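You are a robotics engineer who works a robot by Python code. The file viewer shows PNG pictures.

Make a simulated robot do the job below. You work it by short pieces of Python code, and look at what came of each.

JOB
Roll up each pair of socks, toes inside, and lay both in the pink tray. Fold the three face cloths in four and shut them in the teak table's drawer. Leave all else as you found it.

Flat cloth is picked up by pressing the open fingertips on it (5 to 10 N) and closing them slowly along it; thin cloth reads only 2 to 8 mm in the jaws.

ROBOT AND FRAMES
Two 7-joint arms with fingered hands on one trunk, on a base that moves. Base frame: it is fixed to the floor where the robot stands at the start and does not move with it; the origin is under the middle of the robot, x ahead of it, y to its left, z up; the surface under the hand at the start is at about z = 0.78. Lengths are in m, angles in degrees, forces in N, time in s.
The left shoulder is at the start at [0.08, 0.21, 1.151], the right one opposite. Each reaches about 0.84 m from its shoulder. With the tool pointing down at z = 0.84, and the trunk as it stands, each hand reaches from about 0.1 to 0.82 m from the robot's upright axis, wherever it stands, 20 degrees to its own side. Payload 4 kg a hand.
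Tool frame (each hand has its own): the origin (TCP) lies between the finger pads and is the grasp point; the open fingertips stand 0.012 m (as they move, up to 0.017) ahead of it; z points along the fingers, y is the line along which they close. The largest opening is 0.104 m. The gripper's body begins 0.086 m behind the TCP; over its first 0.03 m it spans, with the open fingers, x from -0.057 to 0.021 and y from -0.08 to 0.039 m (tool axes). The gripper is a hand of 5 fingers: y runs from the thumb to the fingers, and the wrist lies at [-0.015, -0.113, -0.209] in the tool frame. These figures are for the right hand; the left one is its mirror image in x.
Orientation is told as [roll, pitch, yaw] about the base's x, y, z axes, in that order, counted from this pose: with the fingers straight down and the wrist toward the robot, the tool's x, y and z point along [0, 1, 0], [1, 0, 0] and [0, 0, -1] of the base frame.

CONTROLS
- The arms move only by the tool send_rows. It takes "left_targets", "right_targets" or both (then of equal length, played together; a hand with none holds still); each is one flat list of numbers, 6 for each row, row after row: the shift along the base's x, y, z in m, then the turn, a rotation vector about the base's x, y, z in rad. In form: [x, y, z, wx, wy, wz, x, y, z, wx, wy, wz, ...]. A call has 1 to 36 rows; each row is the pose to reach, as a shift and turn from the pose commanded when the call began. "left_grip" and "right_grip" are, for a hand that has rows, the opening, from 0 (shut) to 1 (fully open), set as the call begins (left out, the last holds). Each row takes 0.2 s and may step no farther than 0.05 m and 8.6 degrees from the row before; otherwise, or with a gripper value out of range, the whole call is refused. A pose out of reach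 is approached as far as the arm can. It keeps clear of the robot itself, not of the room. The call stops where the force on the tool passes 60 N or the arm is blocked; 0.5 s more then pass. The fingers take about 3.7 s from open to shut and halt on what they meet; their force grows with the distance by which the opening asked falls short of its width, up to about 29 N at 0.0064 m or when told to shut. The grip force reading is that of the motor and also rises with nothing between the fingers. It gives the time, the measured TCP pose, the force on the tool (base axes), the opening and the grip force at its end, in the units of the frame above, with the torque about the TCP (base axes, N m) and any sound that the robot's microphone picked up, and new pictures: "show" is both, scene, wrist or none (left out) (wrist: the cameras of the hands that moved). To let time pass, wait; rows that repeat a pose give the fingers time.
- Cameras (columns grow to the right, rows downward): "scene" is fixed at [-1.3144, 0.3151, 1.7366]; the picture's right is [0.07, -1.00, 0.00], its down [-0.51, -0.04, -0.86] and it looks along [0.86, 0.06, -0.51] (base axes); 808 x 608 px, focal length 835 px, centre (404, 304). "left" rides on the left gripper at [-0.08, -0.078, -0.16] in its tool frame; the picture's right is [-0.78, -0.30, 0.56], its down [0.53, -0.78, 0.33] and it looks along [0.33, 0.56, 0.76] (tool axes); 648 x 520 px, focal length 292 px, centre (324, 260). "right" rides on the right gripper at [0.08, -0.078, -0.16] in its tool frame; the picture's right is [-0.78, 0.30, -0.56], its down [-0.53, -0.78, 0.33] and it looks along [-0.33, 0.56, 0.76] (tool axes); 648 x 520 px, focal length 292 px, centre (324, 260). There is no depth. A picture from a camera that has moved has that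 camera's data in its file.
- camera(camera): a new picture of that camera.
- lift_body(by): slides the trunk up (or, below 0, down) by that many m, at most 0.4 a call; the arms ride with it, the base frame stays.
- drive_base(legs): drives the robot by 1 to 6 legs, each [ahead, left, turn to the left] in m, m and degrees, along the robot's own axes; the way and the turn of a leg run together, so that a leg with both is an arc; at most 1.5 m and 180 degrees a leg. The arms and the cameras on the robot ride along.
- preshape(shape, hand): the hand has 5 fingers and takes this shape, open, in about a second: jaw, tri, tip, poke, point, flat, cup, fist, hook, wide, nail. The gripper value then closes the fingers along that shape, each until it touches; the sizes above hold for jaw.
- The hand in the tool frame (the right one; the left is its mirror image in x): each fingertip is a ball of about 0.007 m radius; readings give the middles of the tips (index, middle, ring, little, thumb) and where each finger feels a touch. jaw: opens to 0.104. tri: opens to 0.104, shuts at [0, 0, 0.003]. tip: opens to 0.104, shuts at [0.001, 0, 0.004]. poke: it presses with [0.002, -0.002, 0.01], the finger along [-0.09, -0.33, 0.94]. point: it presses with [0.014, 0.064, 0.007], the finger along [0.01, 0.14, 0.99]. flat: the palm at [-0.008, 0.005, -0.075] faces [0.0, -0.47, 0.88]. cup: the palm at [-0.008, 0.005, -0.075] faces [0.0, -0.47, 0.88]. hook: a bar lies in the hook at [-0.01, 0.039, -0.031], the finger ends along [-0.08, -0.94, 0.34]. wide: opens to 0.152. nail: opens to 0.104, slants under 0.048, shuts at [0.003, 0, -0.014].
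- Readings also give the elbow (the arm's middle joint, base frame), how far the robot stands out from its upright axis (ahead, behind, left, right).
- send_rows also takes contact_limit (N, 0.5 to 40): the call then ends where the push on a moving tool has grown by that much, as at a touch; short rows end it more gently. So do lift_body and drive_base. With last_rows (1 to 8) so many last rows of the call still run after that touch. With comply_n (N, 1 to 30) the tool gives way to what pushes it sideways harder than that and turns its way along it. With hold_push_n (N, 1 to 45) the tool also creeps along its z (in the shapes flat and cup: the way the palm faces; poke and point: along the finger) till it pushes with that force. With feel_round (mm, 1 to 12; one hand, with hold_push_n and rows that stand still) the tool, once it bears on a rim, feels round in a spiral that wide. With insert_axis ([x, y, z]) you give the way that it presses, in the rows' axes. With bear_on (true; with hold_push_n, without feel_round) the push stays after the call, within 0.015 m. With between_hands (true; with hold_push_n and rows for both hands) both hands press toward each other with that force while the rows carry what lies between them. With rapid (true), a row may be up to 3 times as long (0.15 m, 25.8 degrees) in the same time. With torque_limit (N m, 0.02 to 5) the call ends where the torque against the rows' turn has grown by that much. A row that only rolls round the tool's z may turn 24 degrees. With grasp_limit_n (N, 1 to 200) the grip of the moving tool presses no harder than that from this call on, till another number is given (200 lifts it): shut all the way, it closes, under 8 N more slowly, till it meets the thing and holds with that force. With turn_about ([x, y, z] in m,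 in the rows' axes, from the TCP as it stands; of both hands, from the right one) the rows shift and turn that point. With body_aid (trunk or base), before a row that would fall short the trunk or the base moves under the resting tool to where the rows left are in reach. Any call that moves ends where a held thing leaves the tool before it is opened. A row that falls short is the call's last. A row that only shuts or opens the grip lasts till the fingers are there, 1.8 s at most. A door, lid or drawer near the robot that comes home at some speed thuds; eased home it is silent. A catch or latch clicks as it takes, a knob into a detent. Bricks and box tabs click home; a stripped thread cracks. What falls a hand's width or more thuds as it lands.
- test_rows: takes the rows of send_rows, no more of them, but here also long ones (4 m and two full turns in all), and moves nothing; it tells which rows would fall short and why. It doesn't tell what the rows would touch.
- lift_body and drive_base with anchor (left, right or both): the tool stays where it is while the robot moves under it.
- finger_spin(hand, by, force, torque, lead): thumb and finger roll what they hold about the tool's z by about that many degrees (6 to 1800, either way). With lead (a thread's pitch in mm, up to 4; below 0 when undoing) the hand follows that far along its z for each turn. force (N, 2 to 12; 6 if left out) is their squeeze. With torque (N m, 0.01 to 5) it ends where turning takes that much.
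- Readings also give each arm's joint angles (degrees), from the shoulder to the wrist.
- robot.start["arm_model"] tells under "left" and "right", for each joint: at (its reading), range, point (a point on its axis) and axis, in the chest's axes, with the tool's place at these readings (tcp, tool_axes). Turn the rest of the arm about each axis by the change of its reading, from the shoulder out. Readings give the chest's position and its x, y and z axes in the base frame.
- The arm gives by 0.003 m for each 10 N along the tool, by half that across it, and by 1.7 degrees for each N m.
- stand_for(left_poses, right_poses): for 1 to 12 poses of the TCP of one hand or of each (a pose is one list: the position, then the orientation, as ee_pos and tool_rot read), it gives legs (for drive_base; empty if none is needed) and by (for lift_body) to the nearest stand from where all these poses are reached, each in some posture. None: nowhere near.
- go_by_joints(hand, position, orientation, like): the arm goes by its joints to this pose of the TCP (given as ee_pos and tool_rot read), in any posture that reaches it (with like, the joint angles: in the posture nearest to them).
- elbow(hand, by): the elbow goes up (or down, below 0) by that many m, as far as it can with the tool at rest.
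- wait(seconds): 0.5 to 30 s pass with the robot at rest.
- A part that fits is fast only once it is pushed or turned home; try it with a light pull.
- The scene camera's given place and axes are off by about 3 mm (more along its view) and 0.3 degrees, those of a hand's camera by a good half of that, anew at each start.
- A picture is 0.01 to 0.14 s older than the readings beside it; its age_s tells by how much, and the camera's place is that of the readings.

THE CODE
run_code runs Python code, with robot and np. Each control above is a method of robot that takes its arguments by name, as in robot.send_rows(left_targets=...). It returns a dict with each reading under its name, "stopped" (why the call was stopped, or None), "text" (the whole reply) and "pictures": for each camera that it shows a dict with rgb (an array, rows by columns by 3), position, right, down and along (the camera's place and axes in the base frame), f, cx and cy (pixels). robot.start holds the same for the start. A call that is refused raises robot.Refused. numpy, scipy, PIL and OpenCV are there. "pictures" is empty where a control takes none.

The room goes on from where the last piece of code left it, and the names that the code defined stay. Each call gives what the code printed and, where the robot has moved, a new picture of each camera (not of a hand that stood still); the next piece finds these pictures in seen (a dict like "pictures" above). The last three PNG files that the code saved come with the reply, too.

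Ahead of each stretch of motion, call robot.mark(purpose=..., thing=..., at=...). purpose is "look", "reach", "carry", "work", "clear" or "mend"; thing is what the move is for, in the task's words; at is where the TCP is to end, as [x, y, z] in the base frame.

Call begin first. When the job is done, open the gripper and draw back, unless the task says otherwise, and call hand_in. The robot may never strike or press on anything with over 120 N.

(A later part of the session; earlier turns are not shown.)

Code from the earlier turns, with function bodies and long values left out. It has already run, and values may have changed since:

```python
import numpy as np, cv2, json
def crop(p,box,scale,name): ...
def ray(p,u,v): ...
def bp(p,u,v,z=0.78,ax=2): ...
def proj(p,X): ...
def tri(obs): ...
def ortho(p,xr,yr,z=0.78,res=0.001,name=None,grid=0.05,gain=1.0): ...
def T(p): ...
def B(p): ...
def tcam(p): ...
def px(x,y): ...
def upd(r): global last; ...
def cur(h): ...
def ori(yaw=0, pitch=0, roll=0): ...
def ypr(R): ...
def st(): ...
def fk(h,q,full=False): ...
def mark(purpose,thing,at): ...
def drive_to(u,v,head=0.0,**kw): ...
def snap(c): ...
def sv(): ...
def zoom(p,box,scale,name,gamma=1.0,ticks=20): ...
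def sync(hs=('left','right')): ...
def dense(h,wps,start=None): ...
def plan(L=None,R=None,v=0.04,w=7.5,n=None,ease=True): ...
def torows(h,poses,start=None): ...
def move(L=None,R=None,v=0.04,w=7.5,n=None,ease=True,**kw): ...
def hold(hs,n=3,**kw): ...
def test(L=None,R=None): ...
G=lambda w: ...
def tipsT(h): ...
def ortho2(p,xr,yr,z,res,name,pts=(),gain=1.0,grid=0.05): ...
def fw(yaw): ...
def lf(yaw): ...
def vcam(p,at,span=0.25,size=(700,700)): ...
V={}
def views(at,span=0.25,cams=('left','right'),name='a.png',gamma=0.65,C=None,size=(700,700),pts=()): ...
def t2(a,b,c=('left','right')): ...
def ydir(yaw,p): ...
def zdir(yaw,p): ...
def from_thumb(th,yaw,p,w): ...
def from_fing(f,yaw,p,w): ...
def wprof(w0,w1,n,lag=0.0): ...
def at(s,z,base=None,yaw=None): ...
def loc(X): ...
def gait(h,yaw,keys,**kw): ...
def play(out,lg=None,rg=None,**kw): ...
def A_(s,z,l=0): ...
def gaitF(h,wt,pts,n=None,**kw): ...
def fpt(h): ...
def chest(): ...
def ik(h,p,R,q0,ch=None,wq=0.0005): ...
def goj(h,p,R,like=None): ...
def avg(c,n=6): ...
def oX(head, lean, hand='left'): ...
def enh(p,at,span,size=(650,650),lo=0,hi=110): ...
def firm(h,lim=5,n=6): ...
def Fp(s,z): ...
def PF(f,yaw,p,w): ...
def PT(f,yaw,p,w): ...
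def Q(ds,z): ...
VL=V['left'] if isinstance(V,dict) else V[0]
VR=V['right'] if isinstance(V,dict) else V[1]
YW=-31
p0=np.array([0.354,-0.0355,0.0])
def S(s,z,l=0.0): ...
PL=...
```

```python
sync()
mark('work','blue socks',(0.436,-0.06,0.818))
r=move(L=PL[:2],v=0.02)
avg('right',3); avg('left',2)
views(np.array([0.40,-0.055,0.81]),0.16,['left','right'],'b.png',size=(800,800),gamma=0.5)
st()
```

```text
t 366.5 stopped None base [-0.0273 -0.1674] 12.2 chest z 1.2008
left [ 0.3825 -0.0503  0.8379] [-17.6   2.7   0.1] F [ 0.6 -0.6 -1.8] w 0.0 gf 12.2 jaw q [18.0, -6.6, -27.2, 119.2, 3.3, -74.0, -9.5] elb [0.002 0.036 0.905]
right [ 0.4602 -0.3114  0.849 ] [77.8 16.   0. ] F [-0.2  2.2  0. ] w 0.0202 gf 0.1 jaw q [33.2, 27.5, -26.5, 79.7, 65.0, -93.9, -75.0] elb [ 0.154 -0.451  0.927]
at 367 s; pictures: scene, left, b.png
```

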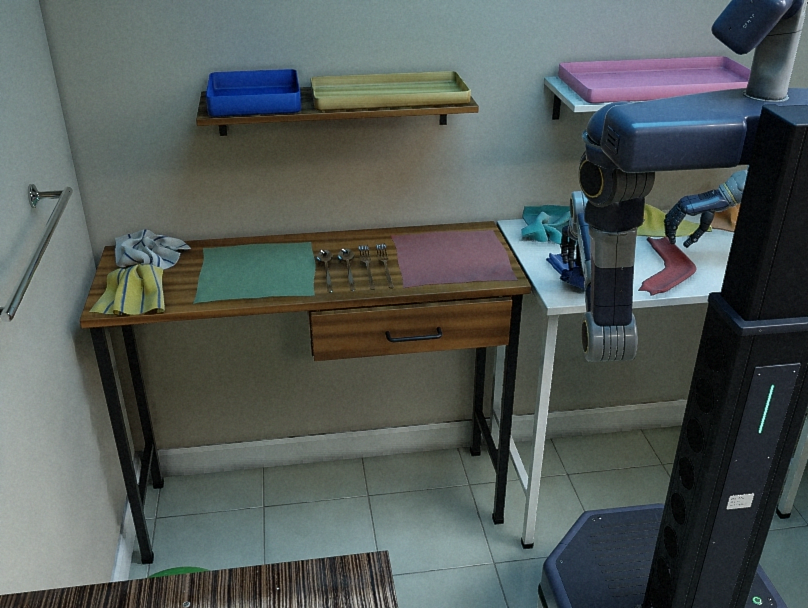

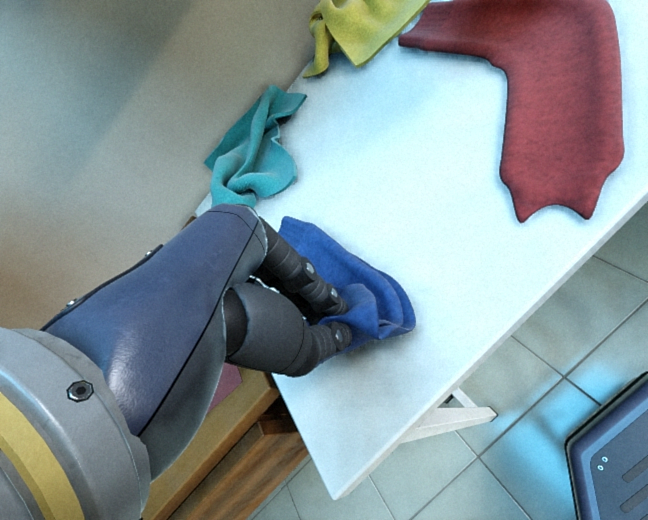

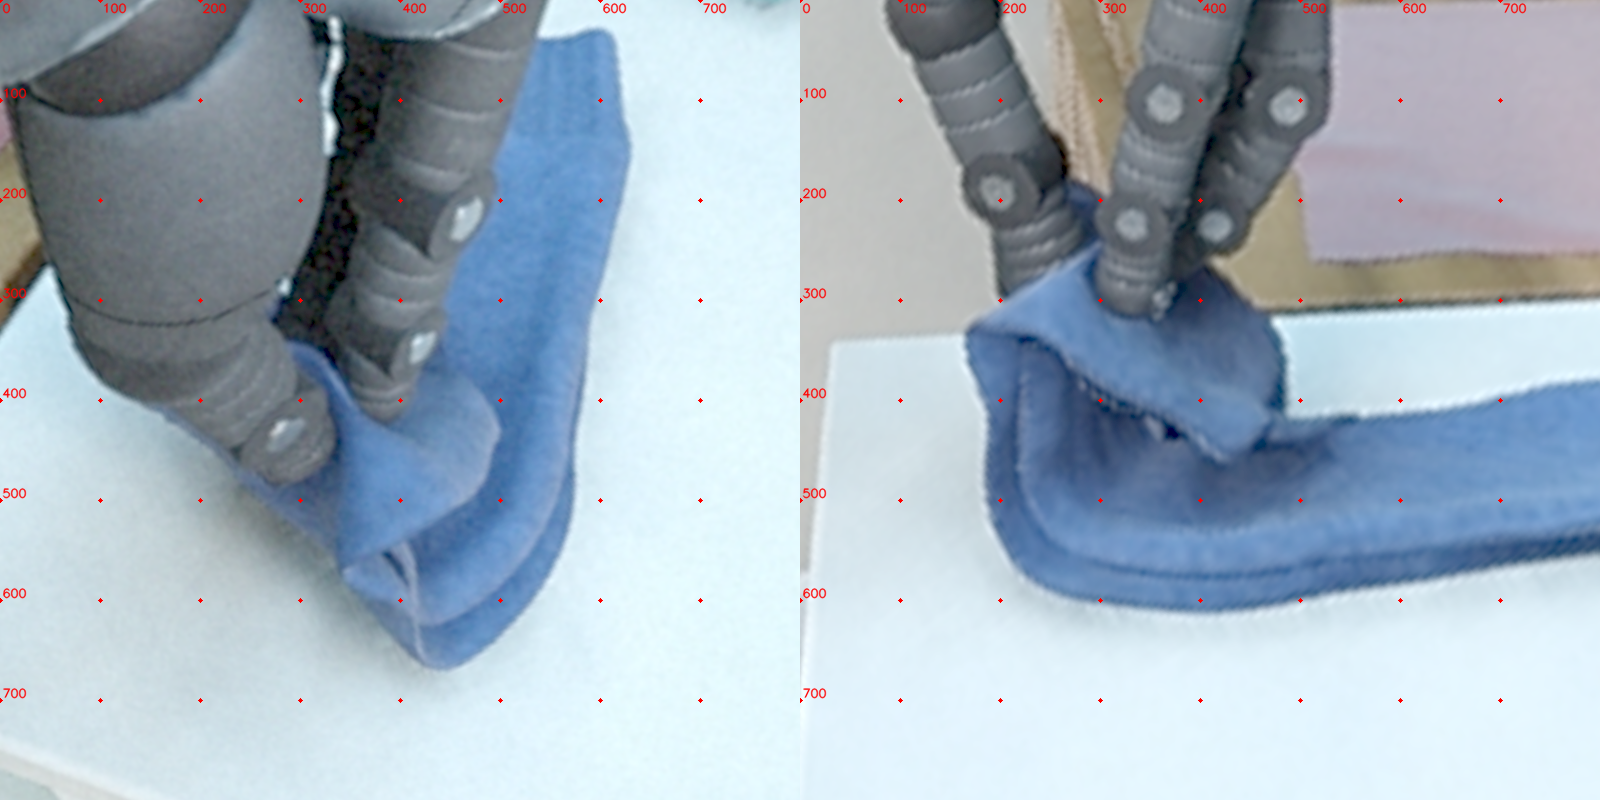

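```python
sync()
PL=[(np.array([0.384,-0.052,0.848]),ori(-14,-12)),(np.array([0.391,-0.054,0.848]),ori(-9,-34)),(np.array([0.411,-0.058,0.836]),ori(-3,-47)),(np.array([0.424,-0.06,0.82]),ori(2,-54))]
print(test(L=PL))
mark('work','blue socks',(0.424,-0.06,0.82))
r=move(L=PL,v=0.02)
avg('right',5); avg('left',2)
views(np.array([0.41,-0.06,0.805]),0.16,['left','right'],'b.png',size=(800,800),gamma=0.5)
st()
```

```text
every row is in reach
left fingertips at the last pose, as now bent (base frame): [[0.426, 0.027, 0.816], [0.423, 0.043, 0.816], [0.419, 0.059, 0.821], [0.427, 0.076, 0.826], [0.416, 0.031, 0.829]]
None
t 369.1 stopped None base [-0.0273 -0.1674] 12.2 chest z 1.2005
left [ 0.4242 -0.0601  0.8207] [  1.7 -54.2  -0.3] F [ 1.5 -1.6 -0.8] w 0.0 gf 12.1 jaw q [5.3, 44.8, -31.3, 58.5, 29.1, -113.6, 25.2] elb [0.252 0.072 0.976]
right [ 0.4605 -0.3113  0.8489] [77.8 16.   0. ] F [0.4 2.1 0.2] w 0.0202 gf 0.0 jaw q [33.3, 27.4, -26.5, 79.9, 65.0, -94.0, -74.9] elb [ 0.153 -0.45   0.926]
at 369 s; pictures: scene, left, b.png
```

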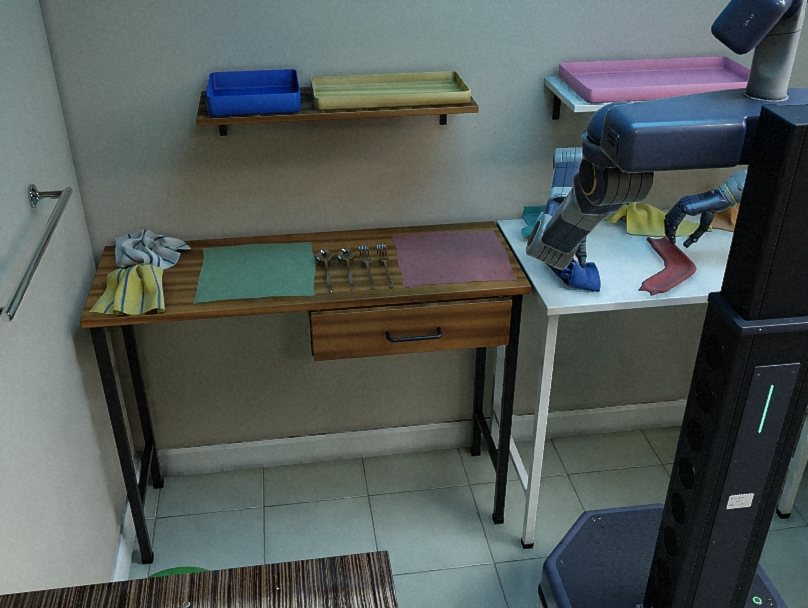

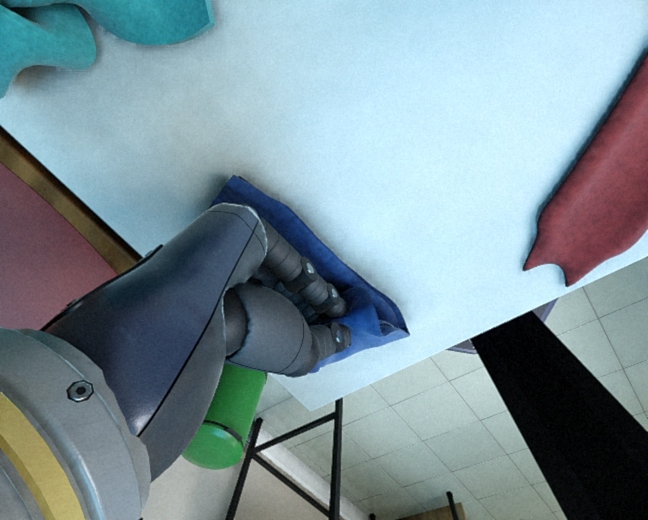

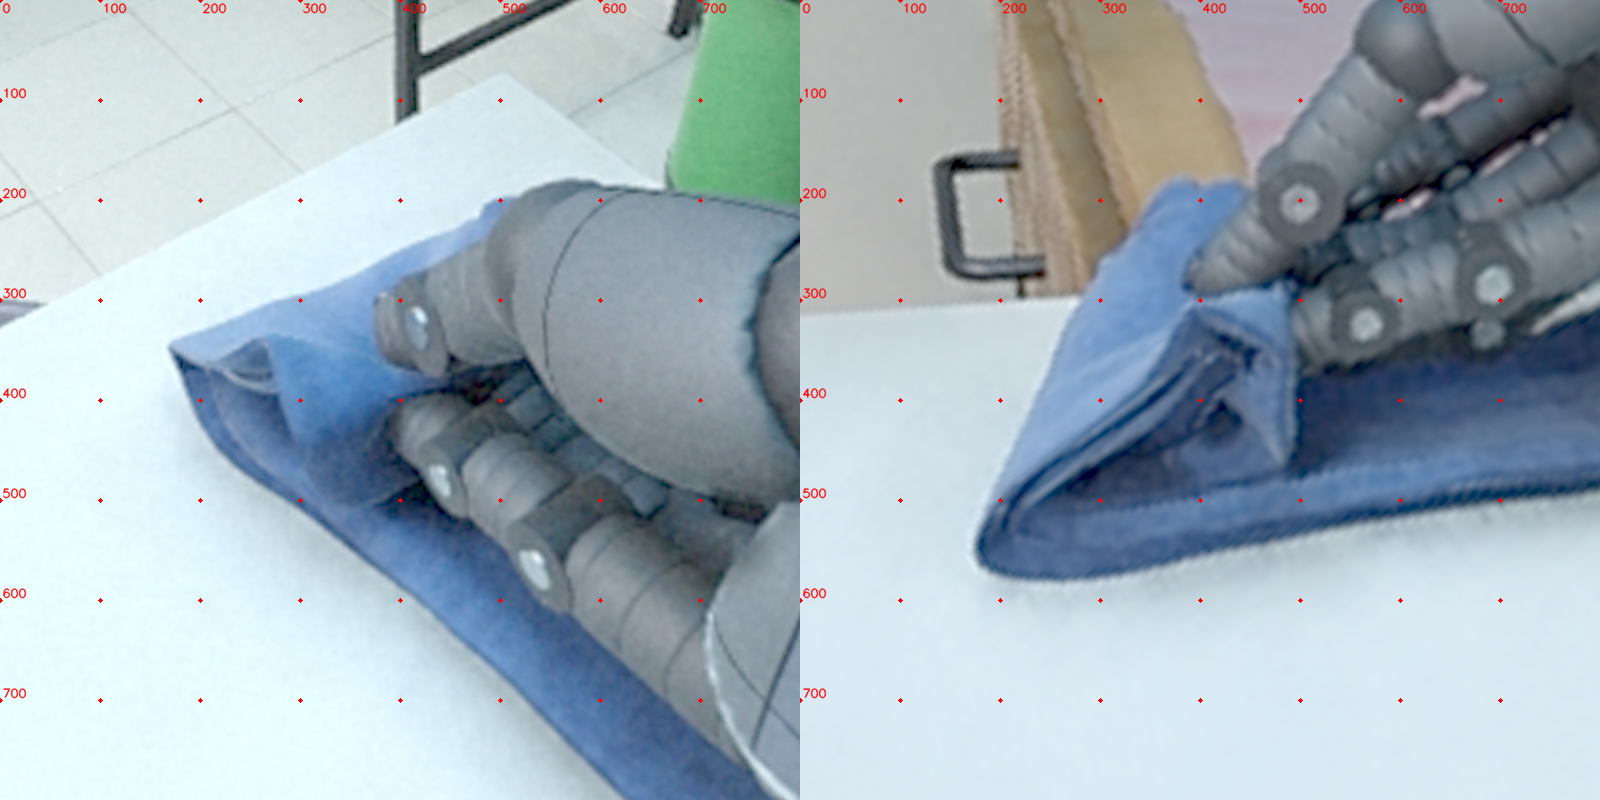

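```python
sync()
PL=[(np.array([0.41,-0.059,0.842]),ori(-2,-57)),(np.array([0.386,-0.056,0.85]),ori(-6,-60))]
print(test(L=PL))
mark('work','blue socks',(0.386,-0.056,0.85))
r=move(L=PL,v=0.018)
avg('right',5); avg('left',2)
views(np.array([0.39,-0.06,0.815]),0.16,['left','right'],'b.png',size=(800,800),gamma=0.5)
st()
```

```text
every row is in reach
left fingertips at the last pose, as now bent (base frame): [[0.387, 0.023, 0.846], [0.385, 0.039, 0.846], [0.384, 0.056, 0.85], [0.396, 0.071, 0.854], [0.378, 0.028, 0.86]]
None
t 370.7 stopped None base [-0.0273 -0.1674] 12.2 chest z 1.2009
left [ 0.3857 -0.0556  0.8493] [ -6.4 -59.7  -0.5] F [ 2.4 -1.  -1. ] w 0.0 gf 11.6 jaw q [16.8, 52.3, -59.6, 64.7, 55.3, -115.2, 31.8] elb [0.271 0.128 1.01 ]
right [ 0.4604 -0.3112  0.8487] [77.8 16.   0.1] F [-0.5  2.2  0.6] w 0.0202 gf 0.0 jaw q [33.3, 27.4, -26.5, 79.8, 65.0, -93.9, -75.0] elb [ 0.153 -0.45   0.926]
at 371 s; pictures: scene, left, b.png
```

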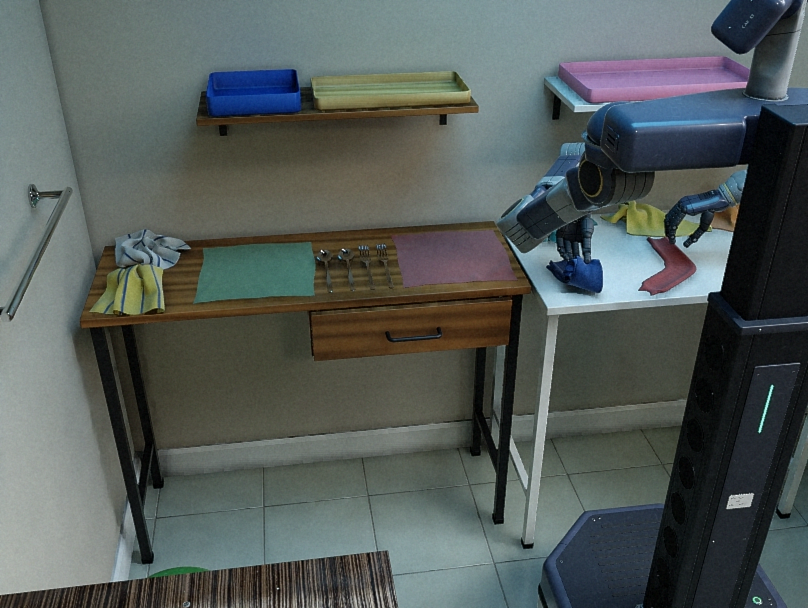

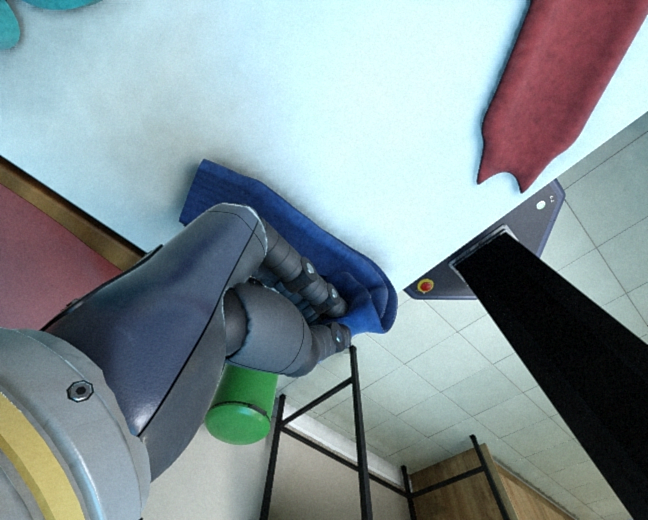

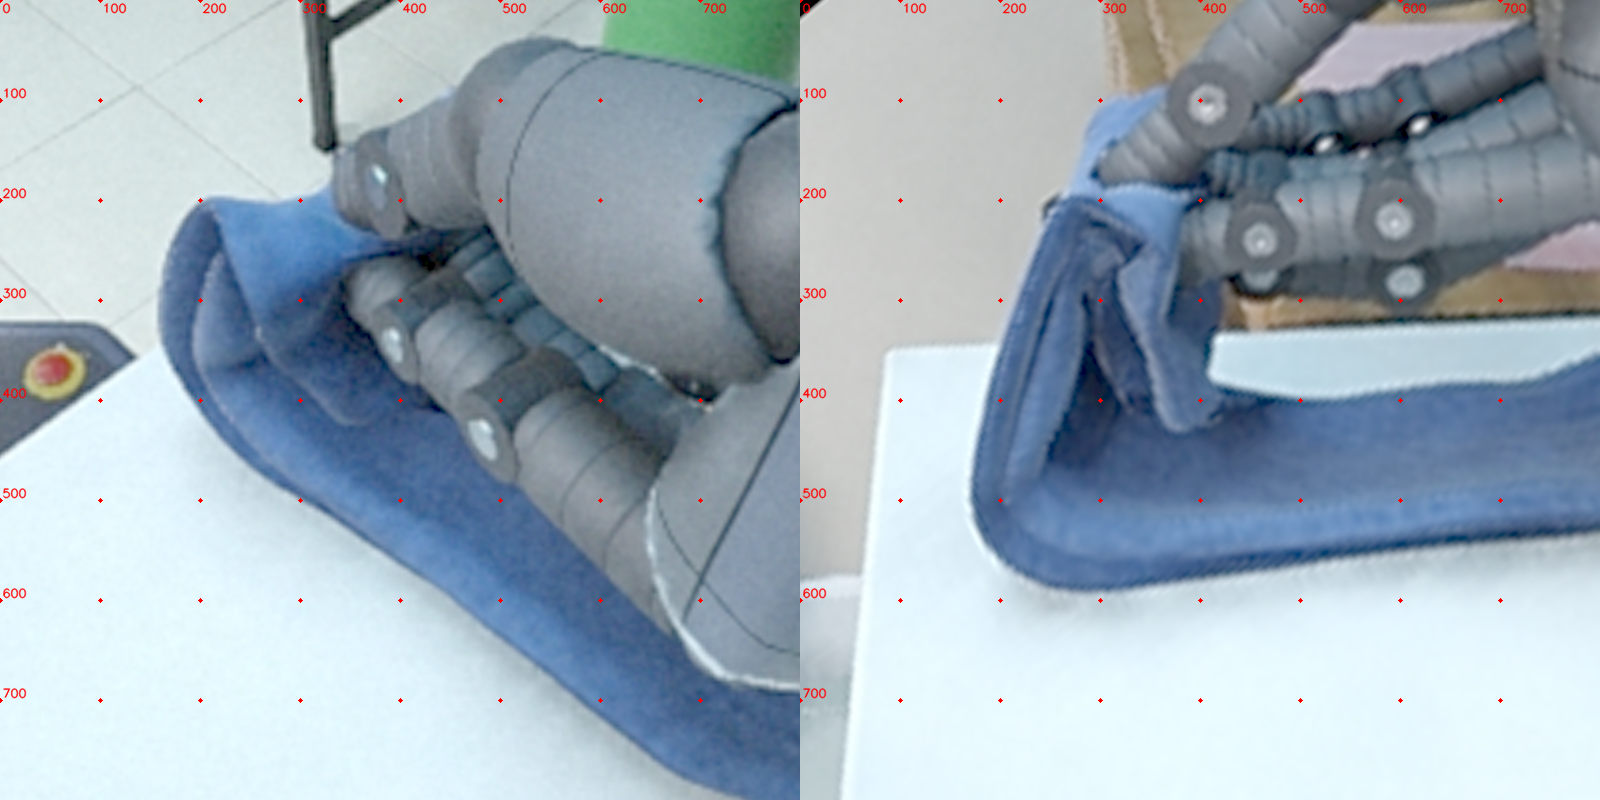

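```python
avg('right',8); avg('left',4)
views(np.array([0.43,-0.06,0.80]),0.26,['left','right'],'b.png',size=(900,900),gamma=0.5)
pl=avg('left',2)
print(bp(pl,205,160,0.787),bp(pl,180,222,0.787))
```

```text
[ 0.5105 -0.0528  0.787 ] [0.4982 0.0013 0.787 ]
at 371 s; pictures: b.png
```

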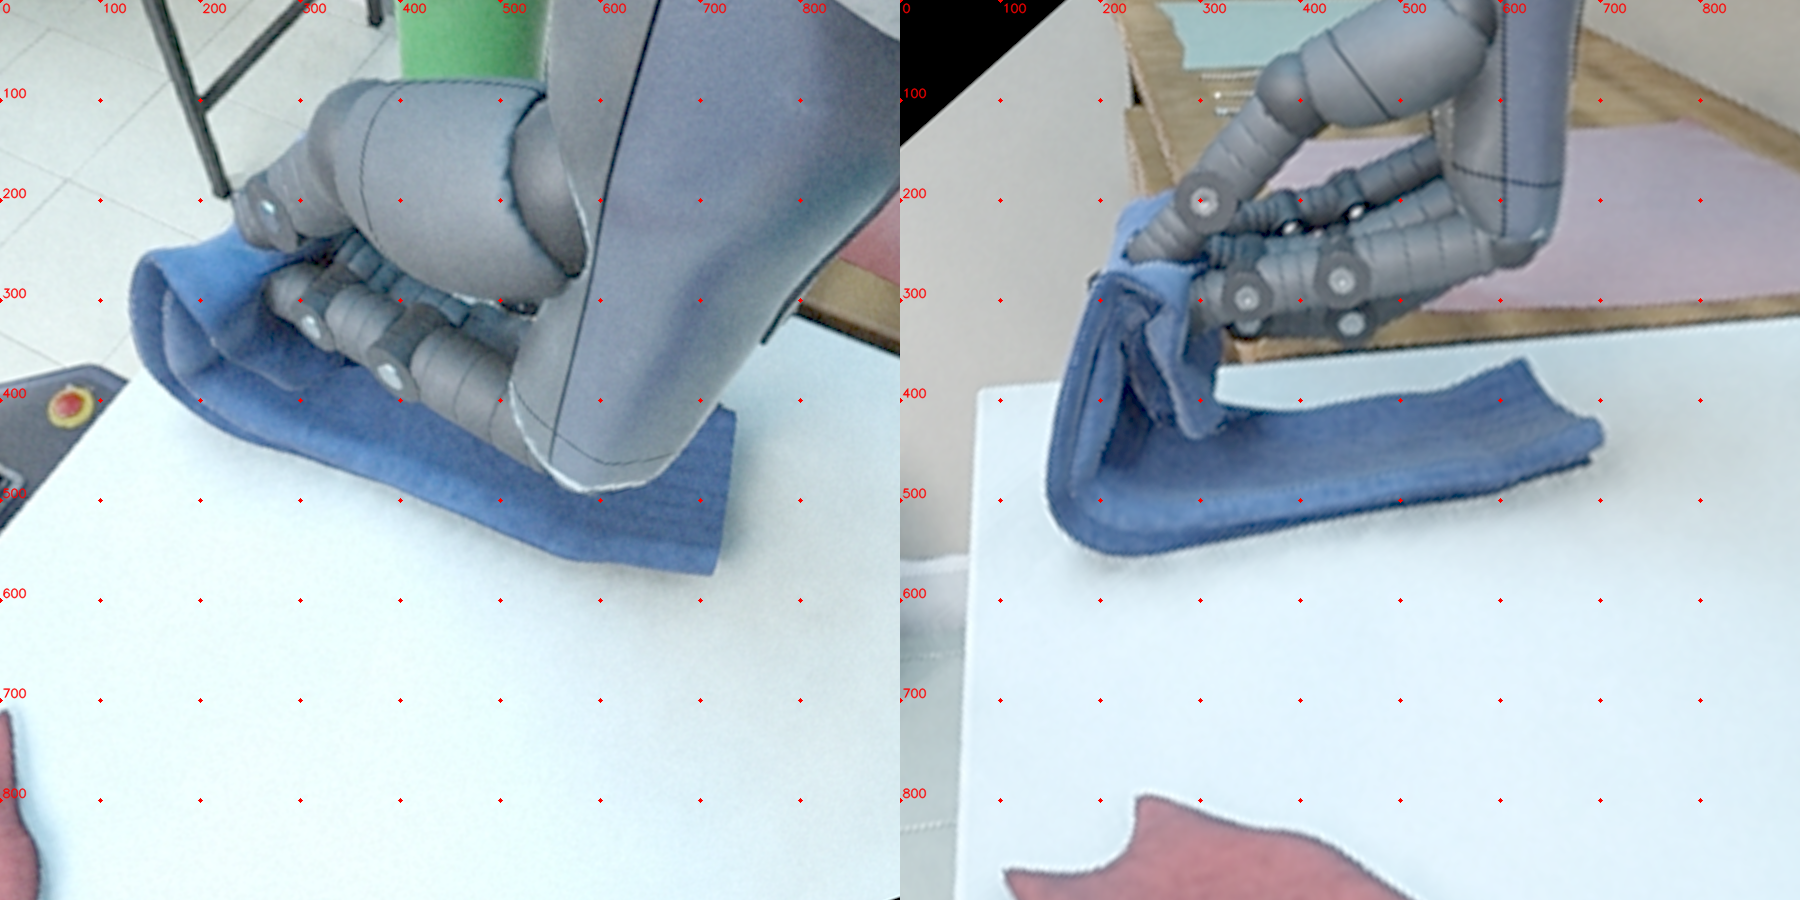

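```python
sync()
PL=[(np.array([0.373,-0.058,0.846]),ori(-5,-60)),(np.array([0.378,-0.057,0.836]),ori(-2,-59)),(np.array([0.399,-0.053,0.826]),ori(3,-57)),(np.array([0.413,-0.05,0.814]),ori(6,-55))]
mark('work','blue socks',(0.413,-0.05,0.814))
r=move(L=PL,v=0.012)
avg('right',5); avg('left',2)
views(np.array([0.40,-0.06,0.80]),0.16,['left','right'],'b.png',size=(800,800),gamma=0.5)
st()
```

```text
t 373.1 stopped None base [-0.0273 -0.1674] 12.2 chest z 1.2011
left [ 0.414  -0.0499  0.8143] [  6.2 -54.8   0.2] F [-0.2  0.9 -0.7] w 0.0 gf 11.9 jaw q [20.6, 52.2, -63.4, 61.3, 55.8, -105.0, 38.5] elb [0.265 0.142 1.01 ]
right [ 0.4603 -0.3112  0.8489] [77.8 16.   0.1] F [-1.2  1.9 -0.3] w 0.0202 gf 0.2 jaw q [33.3, 27.4, -26.5, 79.8, 65.0, -93.9, -75.0] elb [ 0.153 -0.45   0.927]
at 379 s; pictures: scene, left, b.png
```

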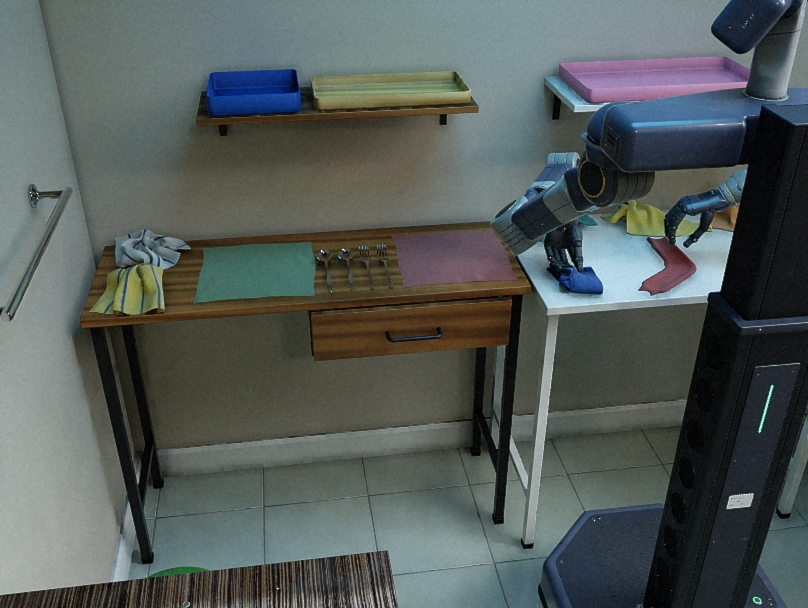

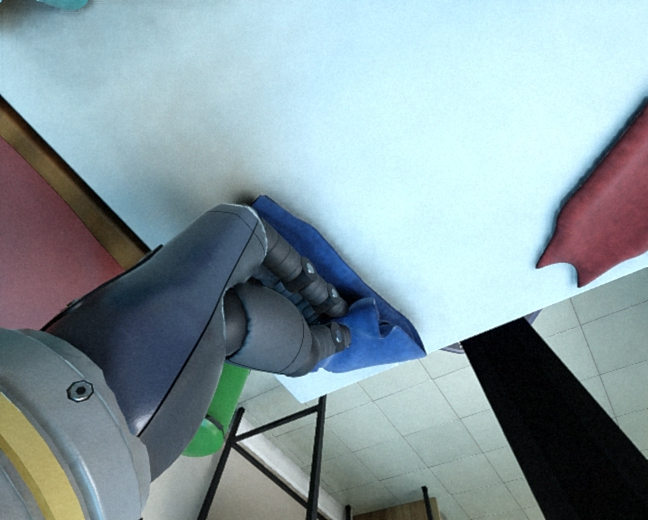

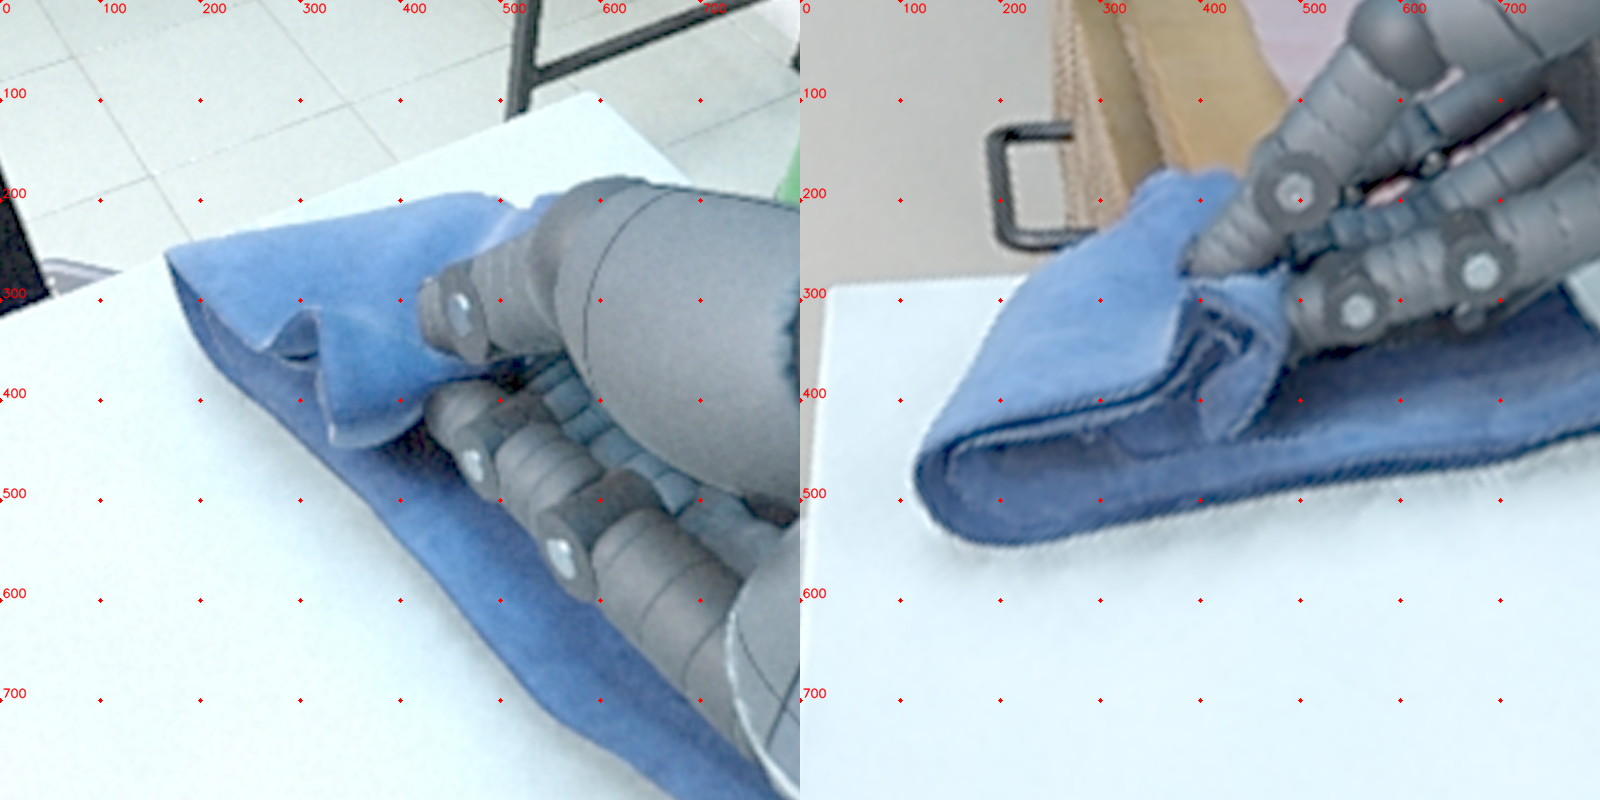

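```python
sync()
f0=fpt('left'); print(f0)
YW=6
mark('clear','blue socks',tuple(Q(0.02,0.85)))
r=gaitF('left',0.036,[(Q(0.005,0.808),-53,YW),(Q(0.015,0.815),-45,YW),(Q(0.025,0.828),-28,YW),(Q(0.025,0.852),-5,YW)])
mark('reach','blue socks',(0.325,-0.06,0.845))
PL=[(np.array([0.375,-0.055,0.86]),ori(5,20)),(np.array([0.325,-0.06,0.845]),ori(3,40))]
print(test(L=PL))
r=move(L=PL,v=0.03)
st()
avg('right',5); avg('left',3); snap('scene')
views(np.array([0.40,-0.055,0.80]),0.2,['left','right'],'a.png',size=(800,800),gamma=0.55)
```

```text
[ 0.415  -0.0497  0.8059]
every row is in reach
left fingertips at the last pose, as now bent (base frame): [[0.352, 0.011, 0.858], [0.348, 0.027, 0.858], [0.341, 0.043, 0.861], [0.331, 0.056, 0.873], [0.312, 0.006, 0.826]]
None
t 387.3 stopped None base [-0.0273 -0.1674] 12.2 chest z 1.2015
left [ 0.3241 -0.0601  0.8452] [ 3.  39.6 -0. ] F [ 0.4 -2.1 -0.6] w 0.0353 gf 0.1 jaw q [-9.7, -42.2, -21.8, 114.9, -103.2, -32.0, 96.5] elb [-0.157  0.087  0.992]
right [ 0.4606 -0.3114  0.8489] [77.8 16.   0. ] F [-2.4  3.   1.3] w 0.0202 gf 0.0 jaw q [33.1, 27.6, -26.5, 79.3, 65.0, -93.7, -75.2] elb [ 0.154 -0.451  0.927]
at 387 s; pictures: scene, left, a.png
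```

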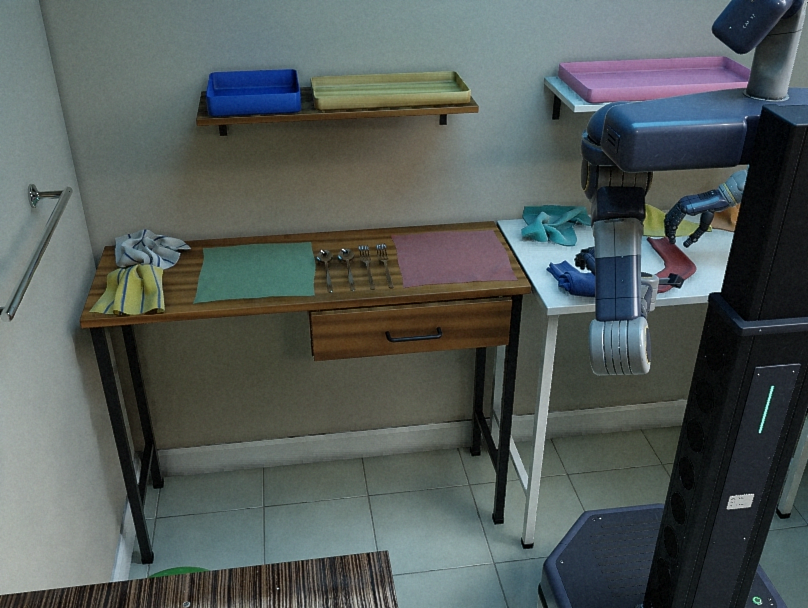

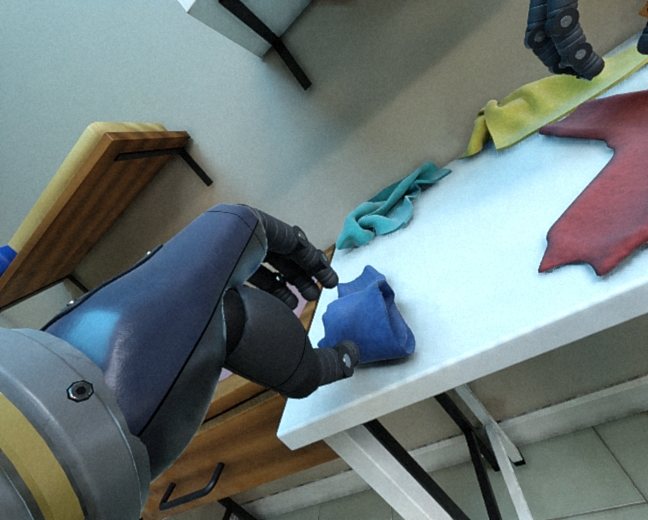

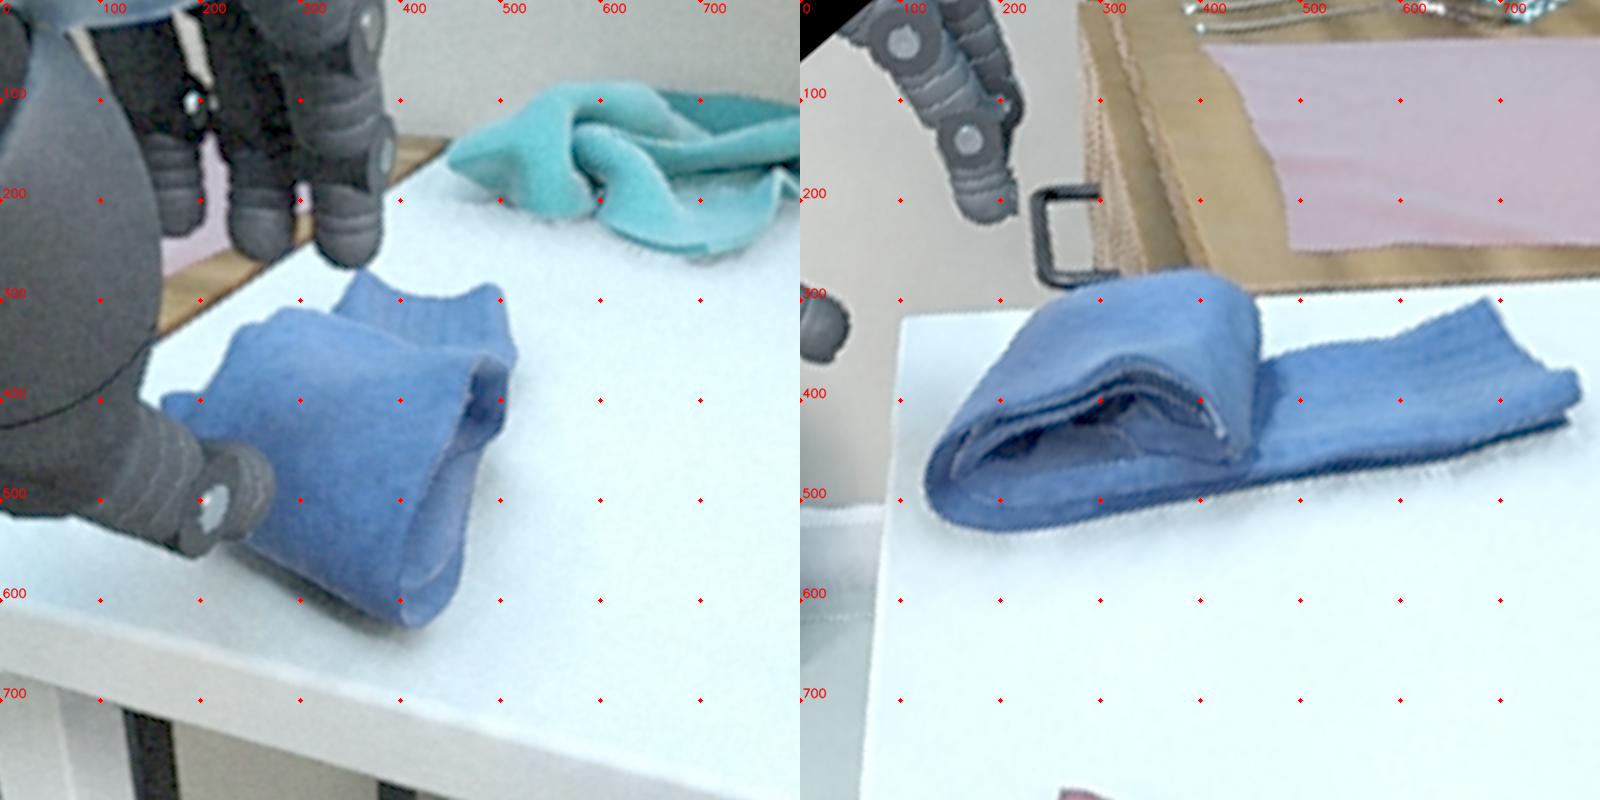

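```python
VL=V['left'] if isinstance(V,dict) else V[0]; VR=V['right'] if isinstance(V,dict) else V[1]
t2((497,287),(1578-800,378)); t2((365,270),(1486-800,299)); t2((500,435),(1245-800,458)); t2((480,355),(1125-800,356)); t2((400,580),(927-800,480))
for px_ in [(1260-800,345),(1255-800,420),(1235-800,285)]: print([bp(VR,*px_,z).round(3) for z in (0.795,0.805)])
ortho2(avg('right',4),(0.30,0.62),(-0.16,0.07),0.797,0.0004,'a.png',gain=1.4)
```

```text
[ 0.4998 -0.049   0.7967] err 0.0007
[ 0.4865 -0.0075  0.8018] err 0.0010
[ 0.4075 -0.0784  0.7934] err 0.0022
[ 0.3796 -0.0817  0.8252] err 0.0006
[ 0.333  -0.0819  0.7964] err 0.0003
[array([ 0.422, -0.014,  0.795]), array([ 0.418, -0.035,  0.805])]
[array([ 0.414, -0.058,  0.795]), array([ 0.411, -0.077,  0.805])]
[array([0.421, 0.029, 0.795]), array([0.417, 0.006, 0.805])]
at 387 s; pictures: a.png
```

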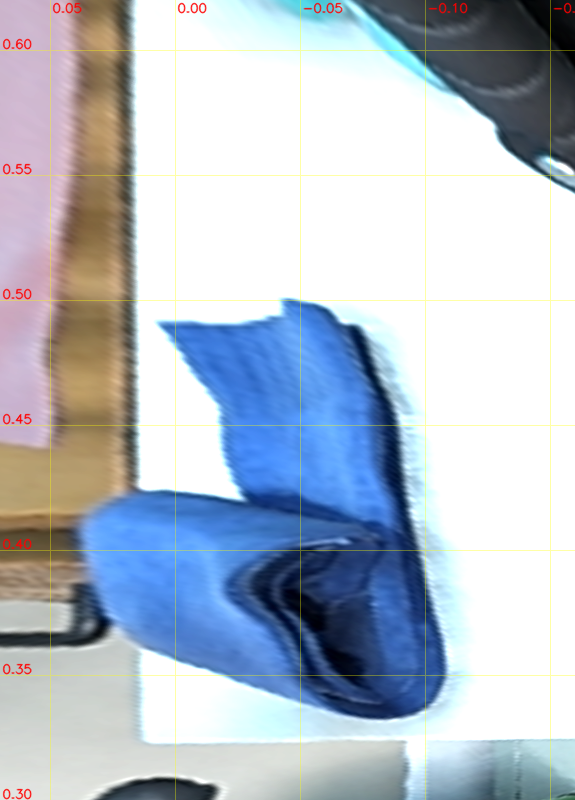

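```python
sync()
w=0.0355
PL=[(np.array([0.37,-0.052,0.87]),ori(2,15)),(np.array([0.43,-0.043,0.86]),ori(2,-15)),PF(np.array([0.472,-0.04,0.812]),2,-32,w),PF(np.array([0.472,-0.04,0.7925]),2,-33,w)]
PL2=[PF(np.array([0.475,-0.041,0.7905]),1,-33,w),PF(np.array([0.54,-0.06,0.7905]),-10,-33,w)]
print(test(L=PL+PL2))
```

```text
every row is in reach
left fingertips at the last pose, as now bent (base frame): [[0.541, 0.051, 0.791], [0.54, 0.068, 0.791], [0.541, 0.085, 0.794], [0.55, 0.101, 0.803], [0.498, 0.055, 0.819]]
None
at 387 s; pictures: scene
```

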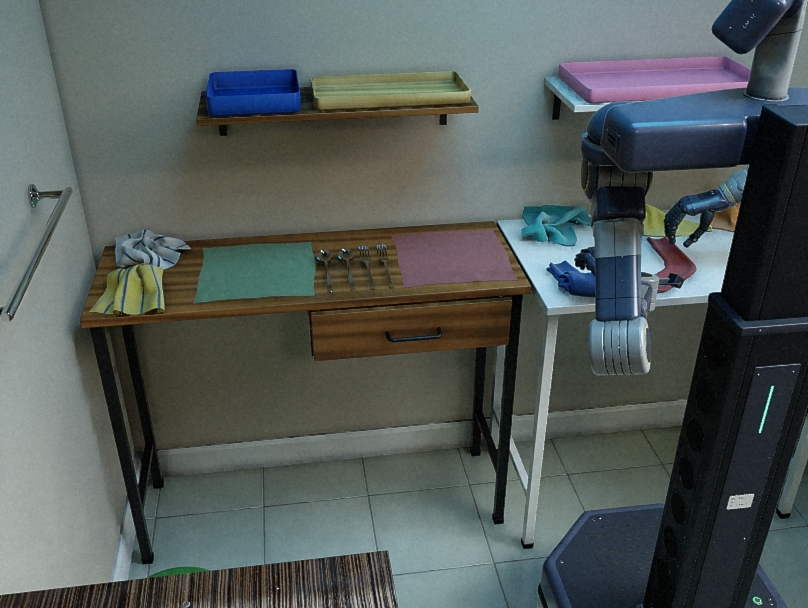

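```python
mark('mend','blue socks',tuple(PL2[-1][0]))
r=move(L=PL,v=0.025); st(); print(tipsT('left'))
r=move(L=PL2+[PF(np.array([0.539,-0.06,0.803]),-10,-33,w)],v=0.018); st()
avg('right',5); avg('left',3)
views(np.array([0.47,-0.055,0.80]),0.22,['left','right'],'a.png',size=(800,800),gamma=0.55)
```

```text
t 390.5 stopped None base [-0.0273 -0.1674] 12.2 chest z 1.2015
left [ 0.4538 -0.0411  0.8095] [  2.  -32.7   0. ] F [ 0.9 -0.7  0.4] w 0.0353 gf 0.0 jaw q [0.9, 32.4, -15.9, 76.5, 7.6, -103.5, 17.0] elb [0.199 0.052 0.938]
right [ 0.4602 -0.3114  0.8488] [77.8 16.   0.1] F [-2.3  3.5  1. ] w 0.0202 gf 0.0 jaw q [33.3, 27.4, -26.5, 79.8, 65.0, -93.9, -75.1] elb [ 0.153 -0.45   0.927]
[[ 0.4736 -0.046   0.7924]
 [ 0.4732 -0.0294  0.7921]
 [ 0.4747 -0.0124  0.7959]
 [ 0.4824  0.0028  0.8054]
 [ 0.4299 -0.0411  0.8208]]
t 392.4 stopped None base [-0.0273 -0.1674] 12.2 chest z 1.2015
left [ 0.5211 -0.0566  0.8203] [ -9.6 -32.9   0.2] F [ 1.2 -0.6 -2. ] w 0.0357 gf 0.1 jaw q [-2.5, 46.9, -16.7, 55.6, 11.6, -96.8, 6.5] elb [0.261 0.041 0.983]
right [ 0.4604 -0.3114  0.8489] [77.8 16.   0.1] F [-2.2  3.5  0.9] w 0.0202 gf 0.0 jaw q [33.3, 27.4, -26.5, 79.8, 65.0, -93.9, -75.1] elb [ 0.153 -0.45   0.927]
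at 392 s; pictures: scene, left, a.png
```

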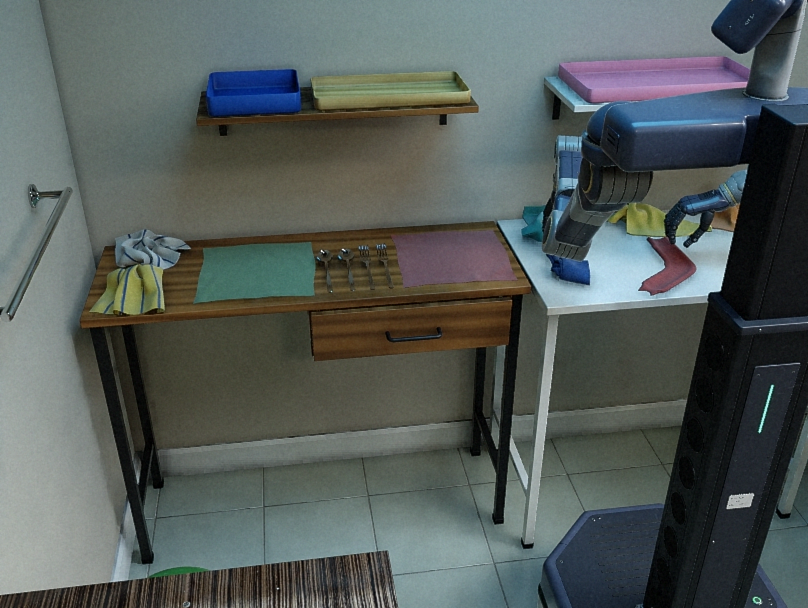

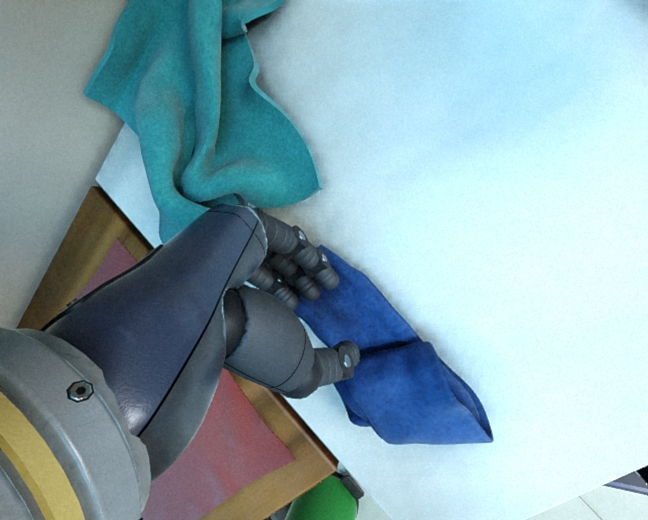

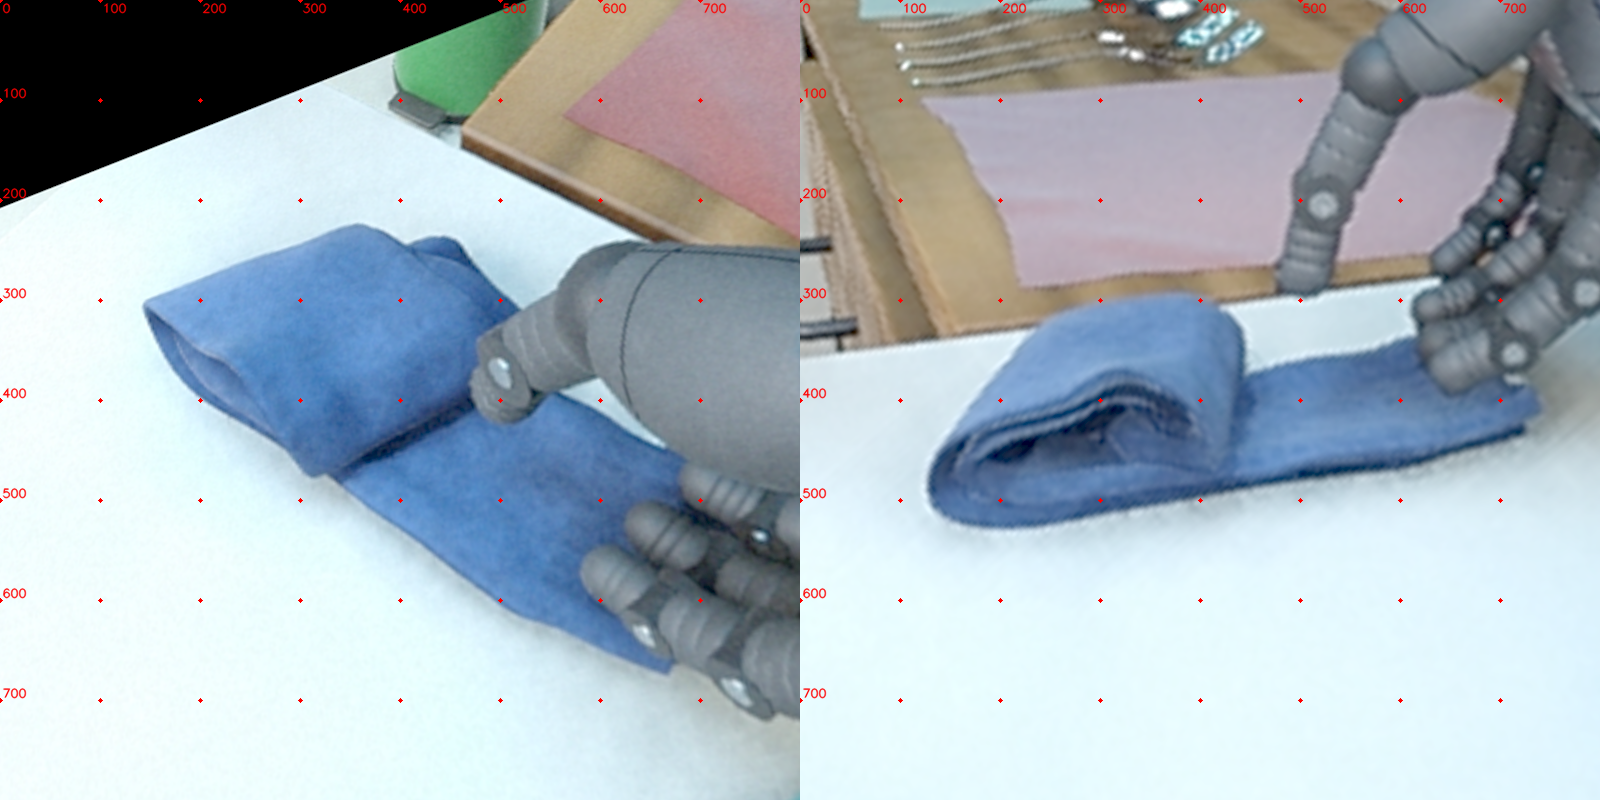

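```python
VL=V['left'] if isinstance(V,dict) else V[0]; VR=V['right'] if isinstance(V,dict) else V[1]
t2((312,474),(1222-800,468)); t2((145,304),(932-800,470)); t2((235,372),(1120-800,372)); t2((360,225),(1170-800,293))
for px_ in [(340,465),(400,425),(470,390)]: print(bp(VL,*px_,0.80).round(3))
print(tipsT('left'))
```

```text
[ 0.4644 -0.0864  0.7968] err 0.0017
[ 0.3928 -0.0735  0.8012] err 0.0012
[ 0.4404 -0.0829  0.825 ] err 0.0002
[ 0.4557 -0.0464  0.8381] err 0.0112
[ 0.468 -0.08   0.8  ]
[ 0.474 -0.061  0.8  ]
[ 0.484 -0.041  0.8  ]
[[ 0.5395 -0.0654  0.8031]
 [ 0.5424 -0.0489  0.8029]
 [ 0.5474 -0.0328  0.8067]
 [ 0.558  -0.0194  0.8162]
 [ 0.4977 -0.0518  0.8317]]
at 392 s; pictures: none, as the robot has not moved
```

```python
sync()
YW=-20; p0=np.array([0.4745,-0.059,0.0])
pre=[PF(S(0.035,0.80),-16,-40,0.03),PF(S(0.012,0.7965),YW,-46,0.024)]
print(test(L=pre+[PF(S(-0.01,0.797),YW,-44,0.004)]))
mark('reach','blue socks',tuple(S(-0.012,0.805)))
r=move(L=pre,v=0.012,lg=G(0.024))
print(tipsT('left'))
r=gaitF('left',0.0,[(S(-0.002,0.7962),-47,YW),(S(-0.01,0.798),-44,YW)],n=6)
firm('left'); st()
avg('right',5); avg('left',3)
views(np.array([0.45,-0.055,0.80]),0.18,['left','right'],'a.png',size=(800,800),gamma=0.55)
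```

```text
every row is in reach
left fingertips at the last pose, as now bent (base frame): [[0.476, 0.038, 0.786], [0.479, 0.054, 0.785], [0.484, 0.071, 0.789], [0.497, 0.084, 0.796], [0.441, 0.049, 0.822]]
None
[[ 0.4827 -0.0689  0.7969]
 [ 0.4894 -0.0539  0.7963]
 [ 0.4985 -0.0385  0.798 ]
 [ 0.5132 -0.0289  0.8069]
 [ 0.4594 -0.0545  0.8252]]
left grip 12.2 0.0 [[-0.0064, 0.0039, 0.0053], [0.011, 0.0042, 0.0052], [0.0281, 0.0003, -0.0003], [0.0433, 0.0016, -0.0119], [0.0003, -0.0093, 0.0054]]
t 395.7 stopped None base [-0.0273 -0.1674] 12.2 chest z 1.2015
left [ 0.4623 -0.0543  0.8059] [-20.2 -43.9   0.1] F [ 2.7 -1.9 -1.5] w 0.0 gf 12.2 jaw q [-3.3, 43.8, -19.1, 56.8, 13.1, -105.5, -1.0] elb [0.248 0.04  0.972]
right [ 0.4604 -0.3114  0.8488] [77.8 16.   0.1] F [-2.3  3.5  1. ] w 0.0202 gf 0.0 jaw q [33.3, 27.4, -26.5, 79.8, 65.0, -93.9, -75.1] elb [ 0.153 -0.45   0.927]
at 396 s; pictures: scene, left, a.png
```

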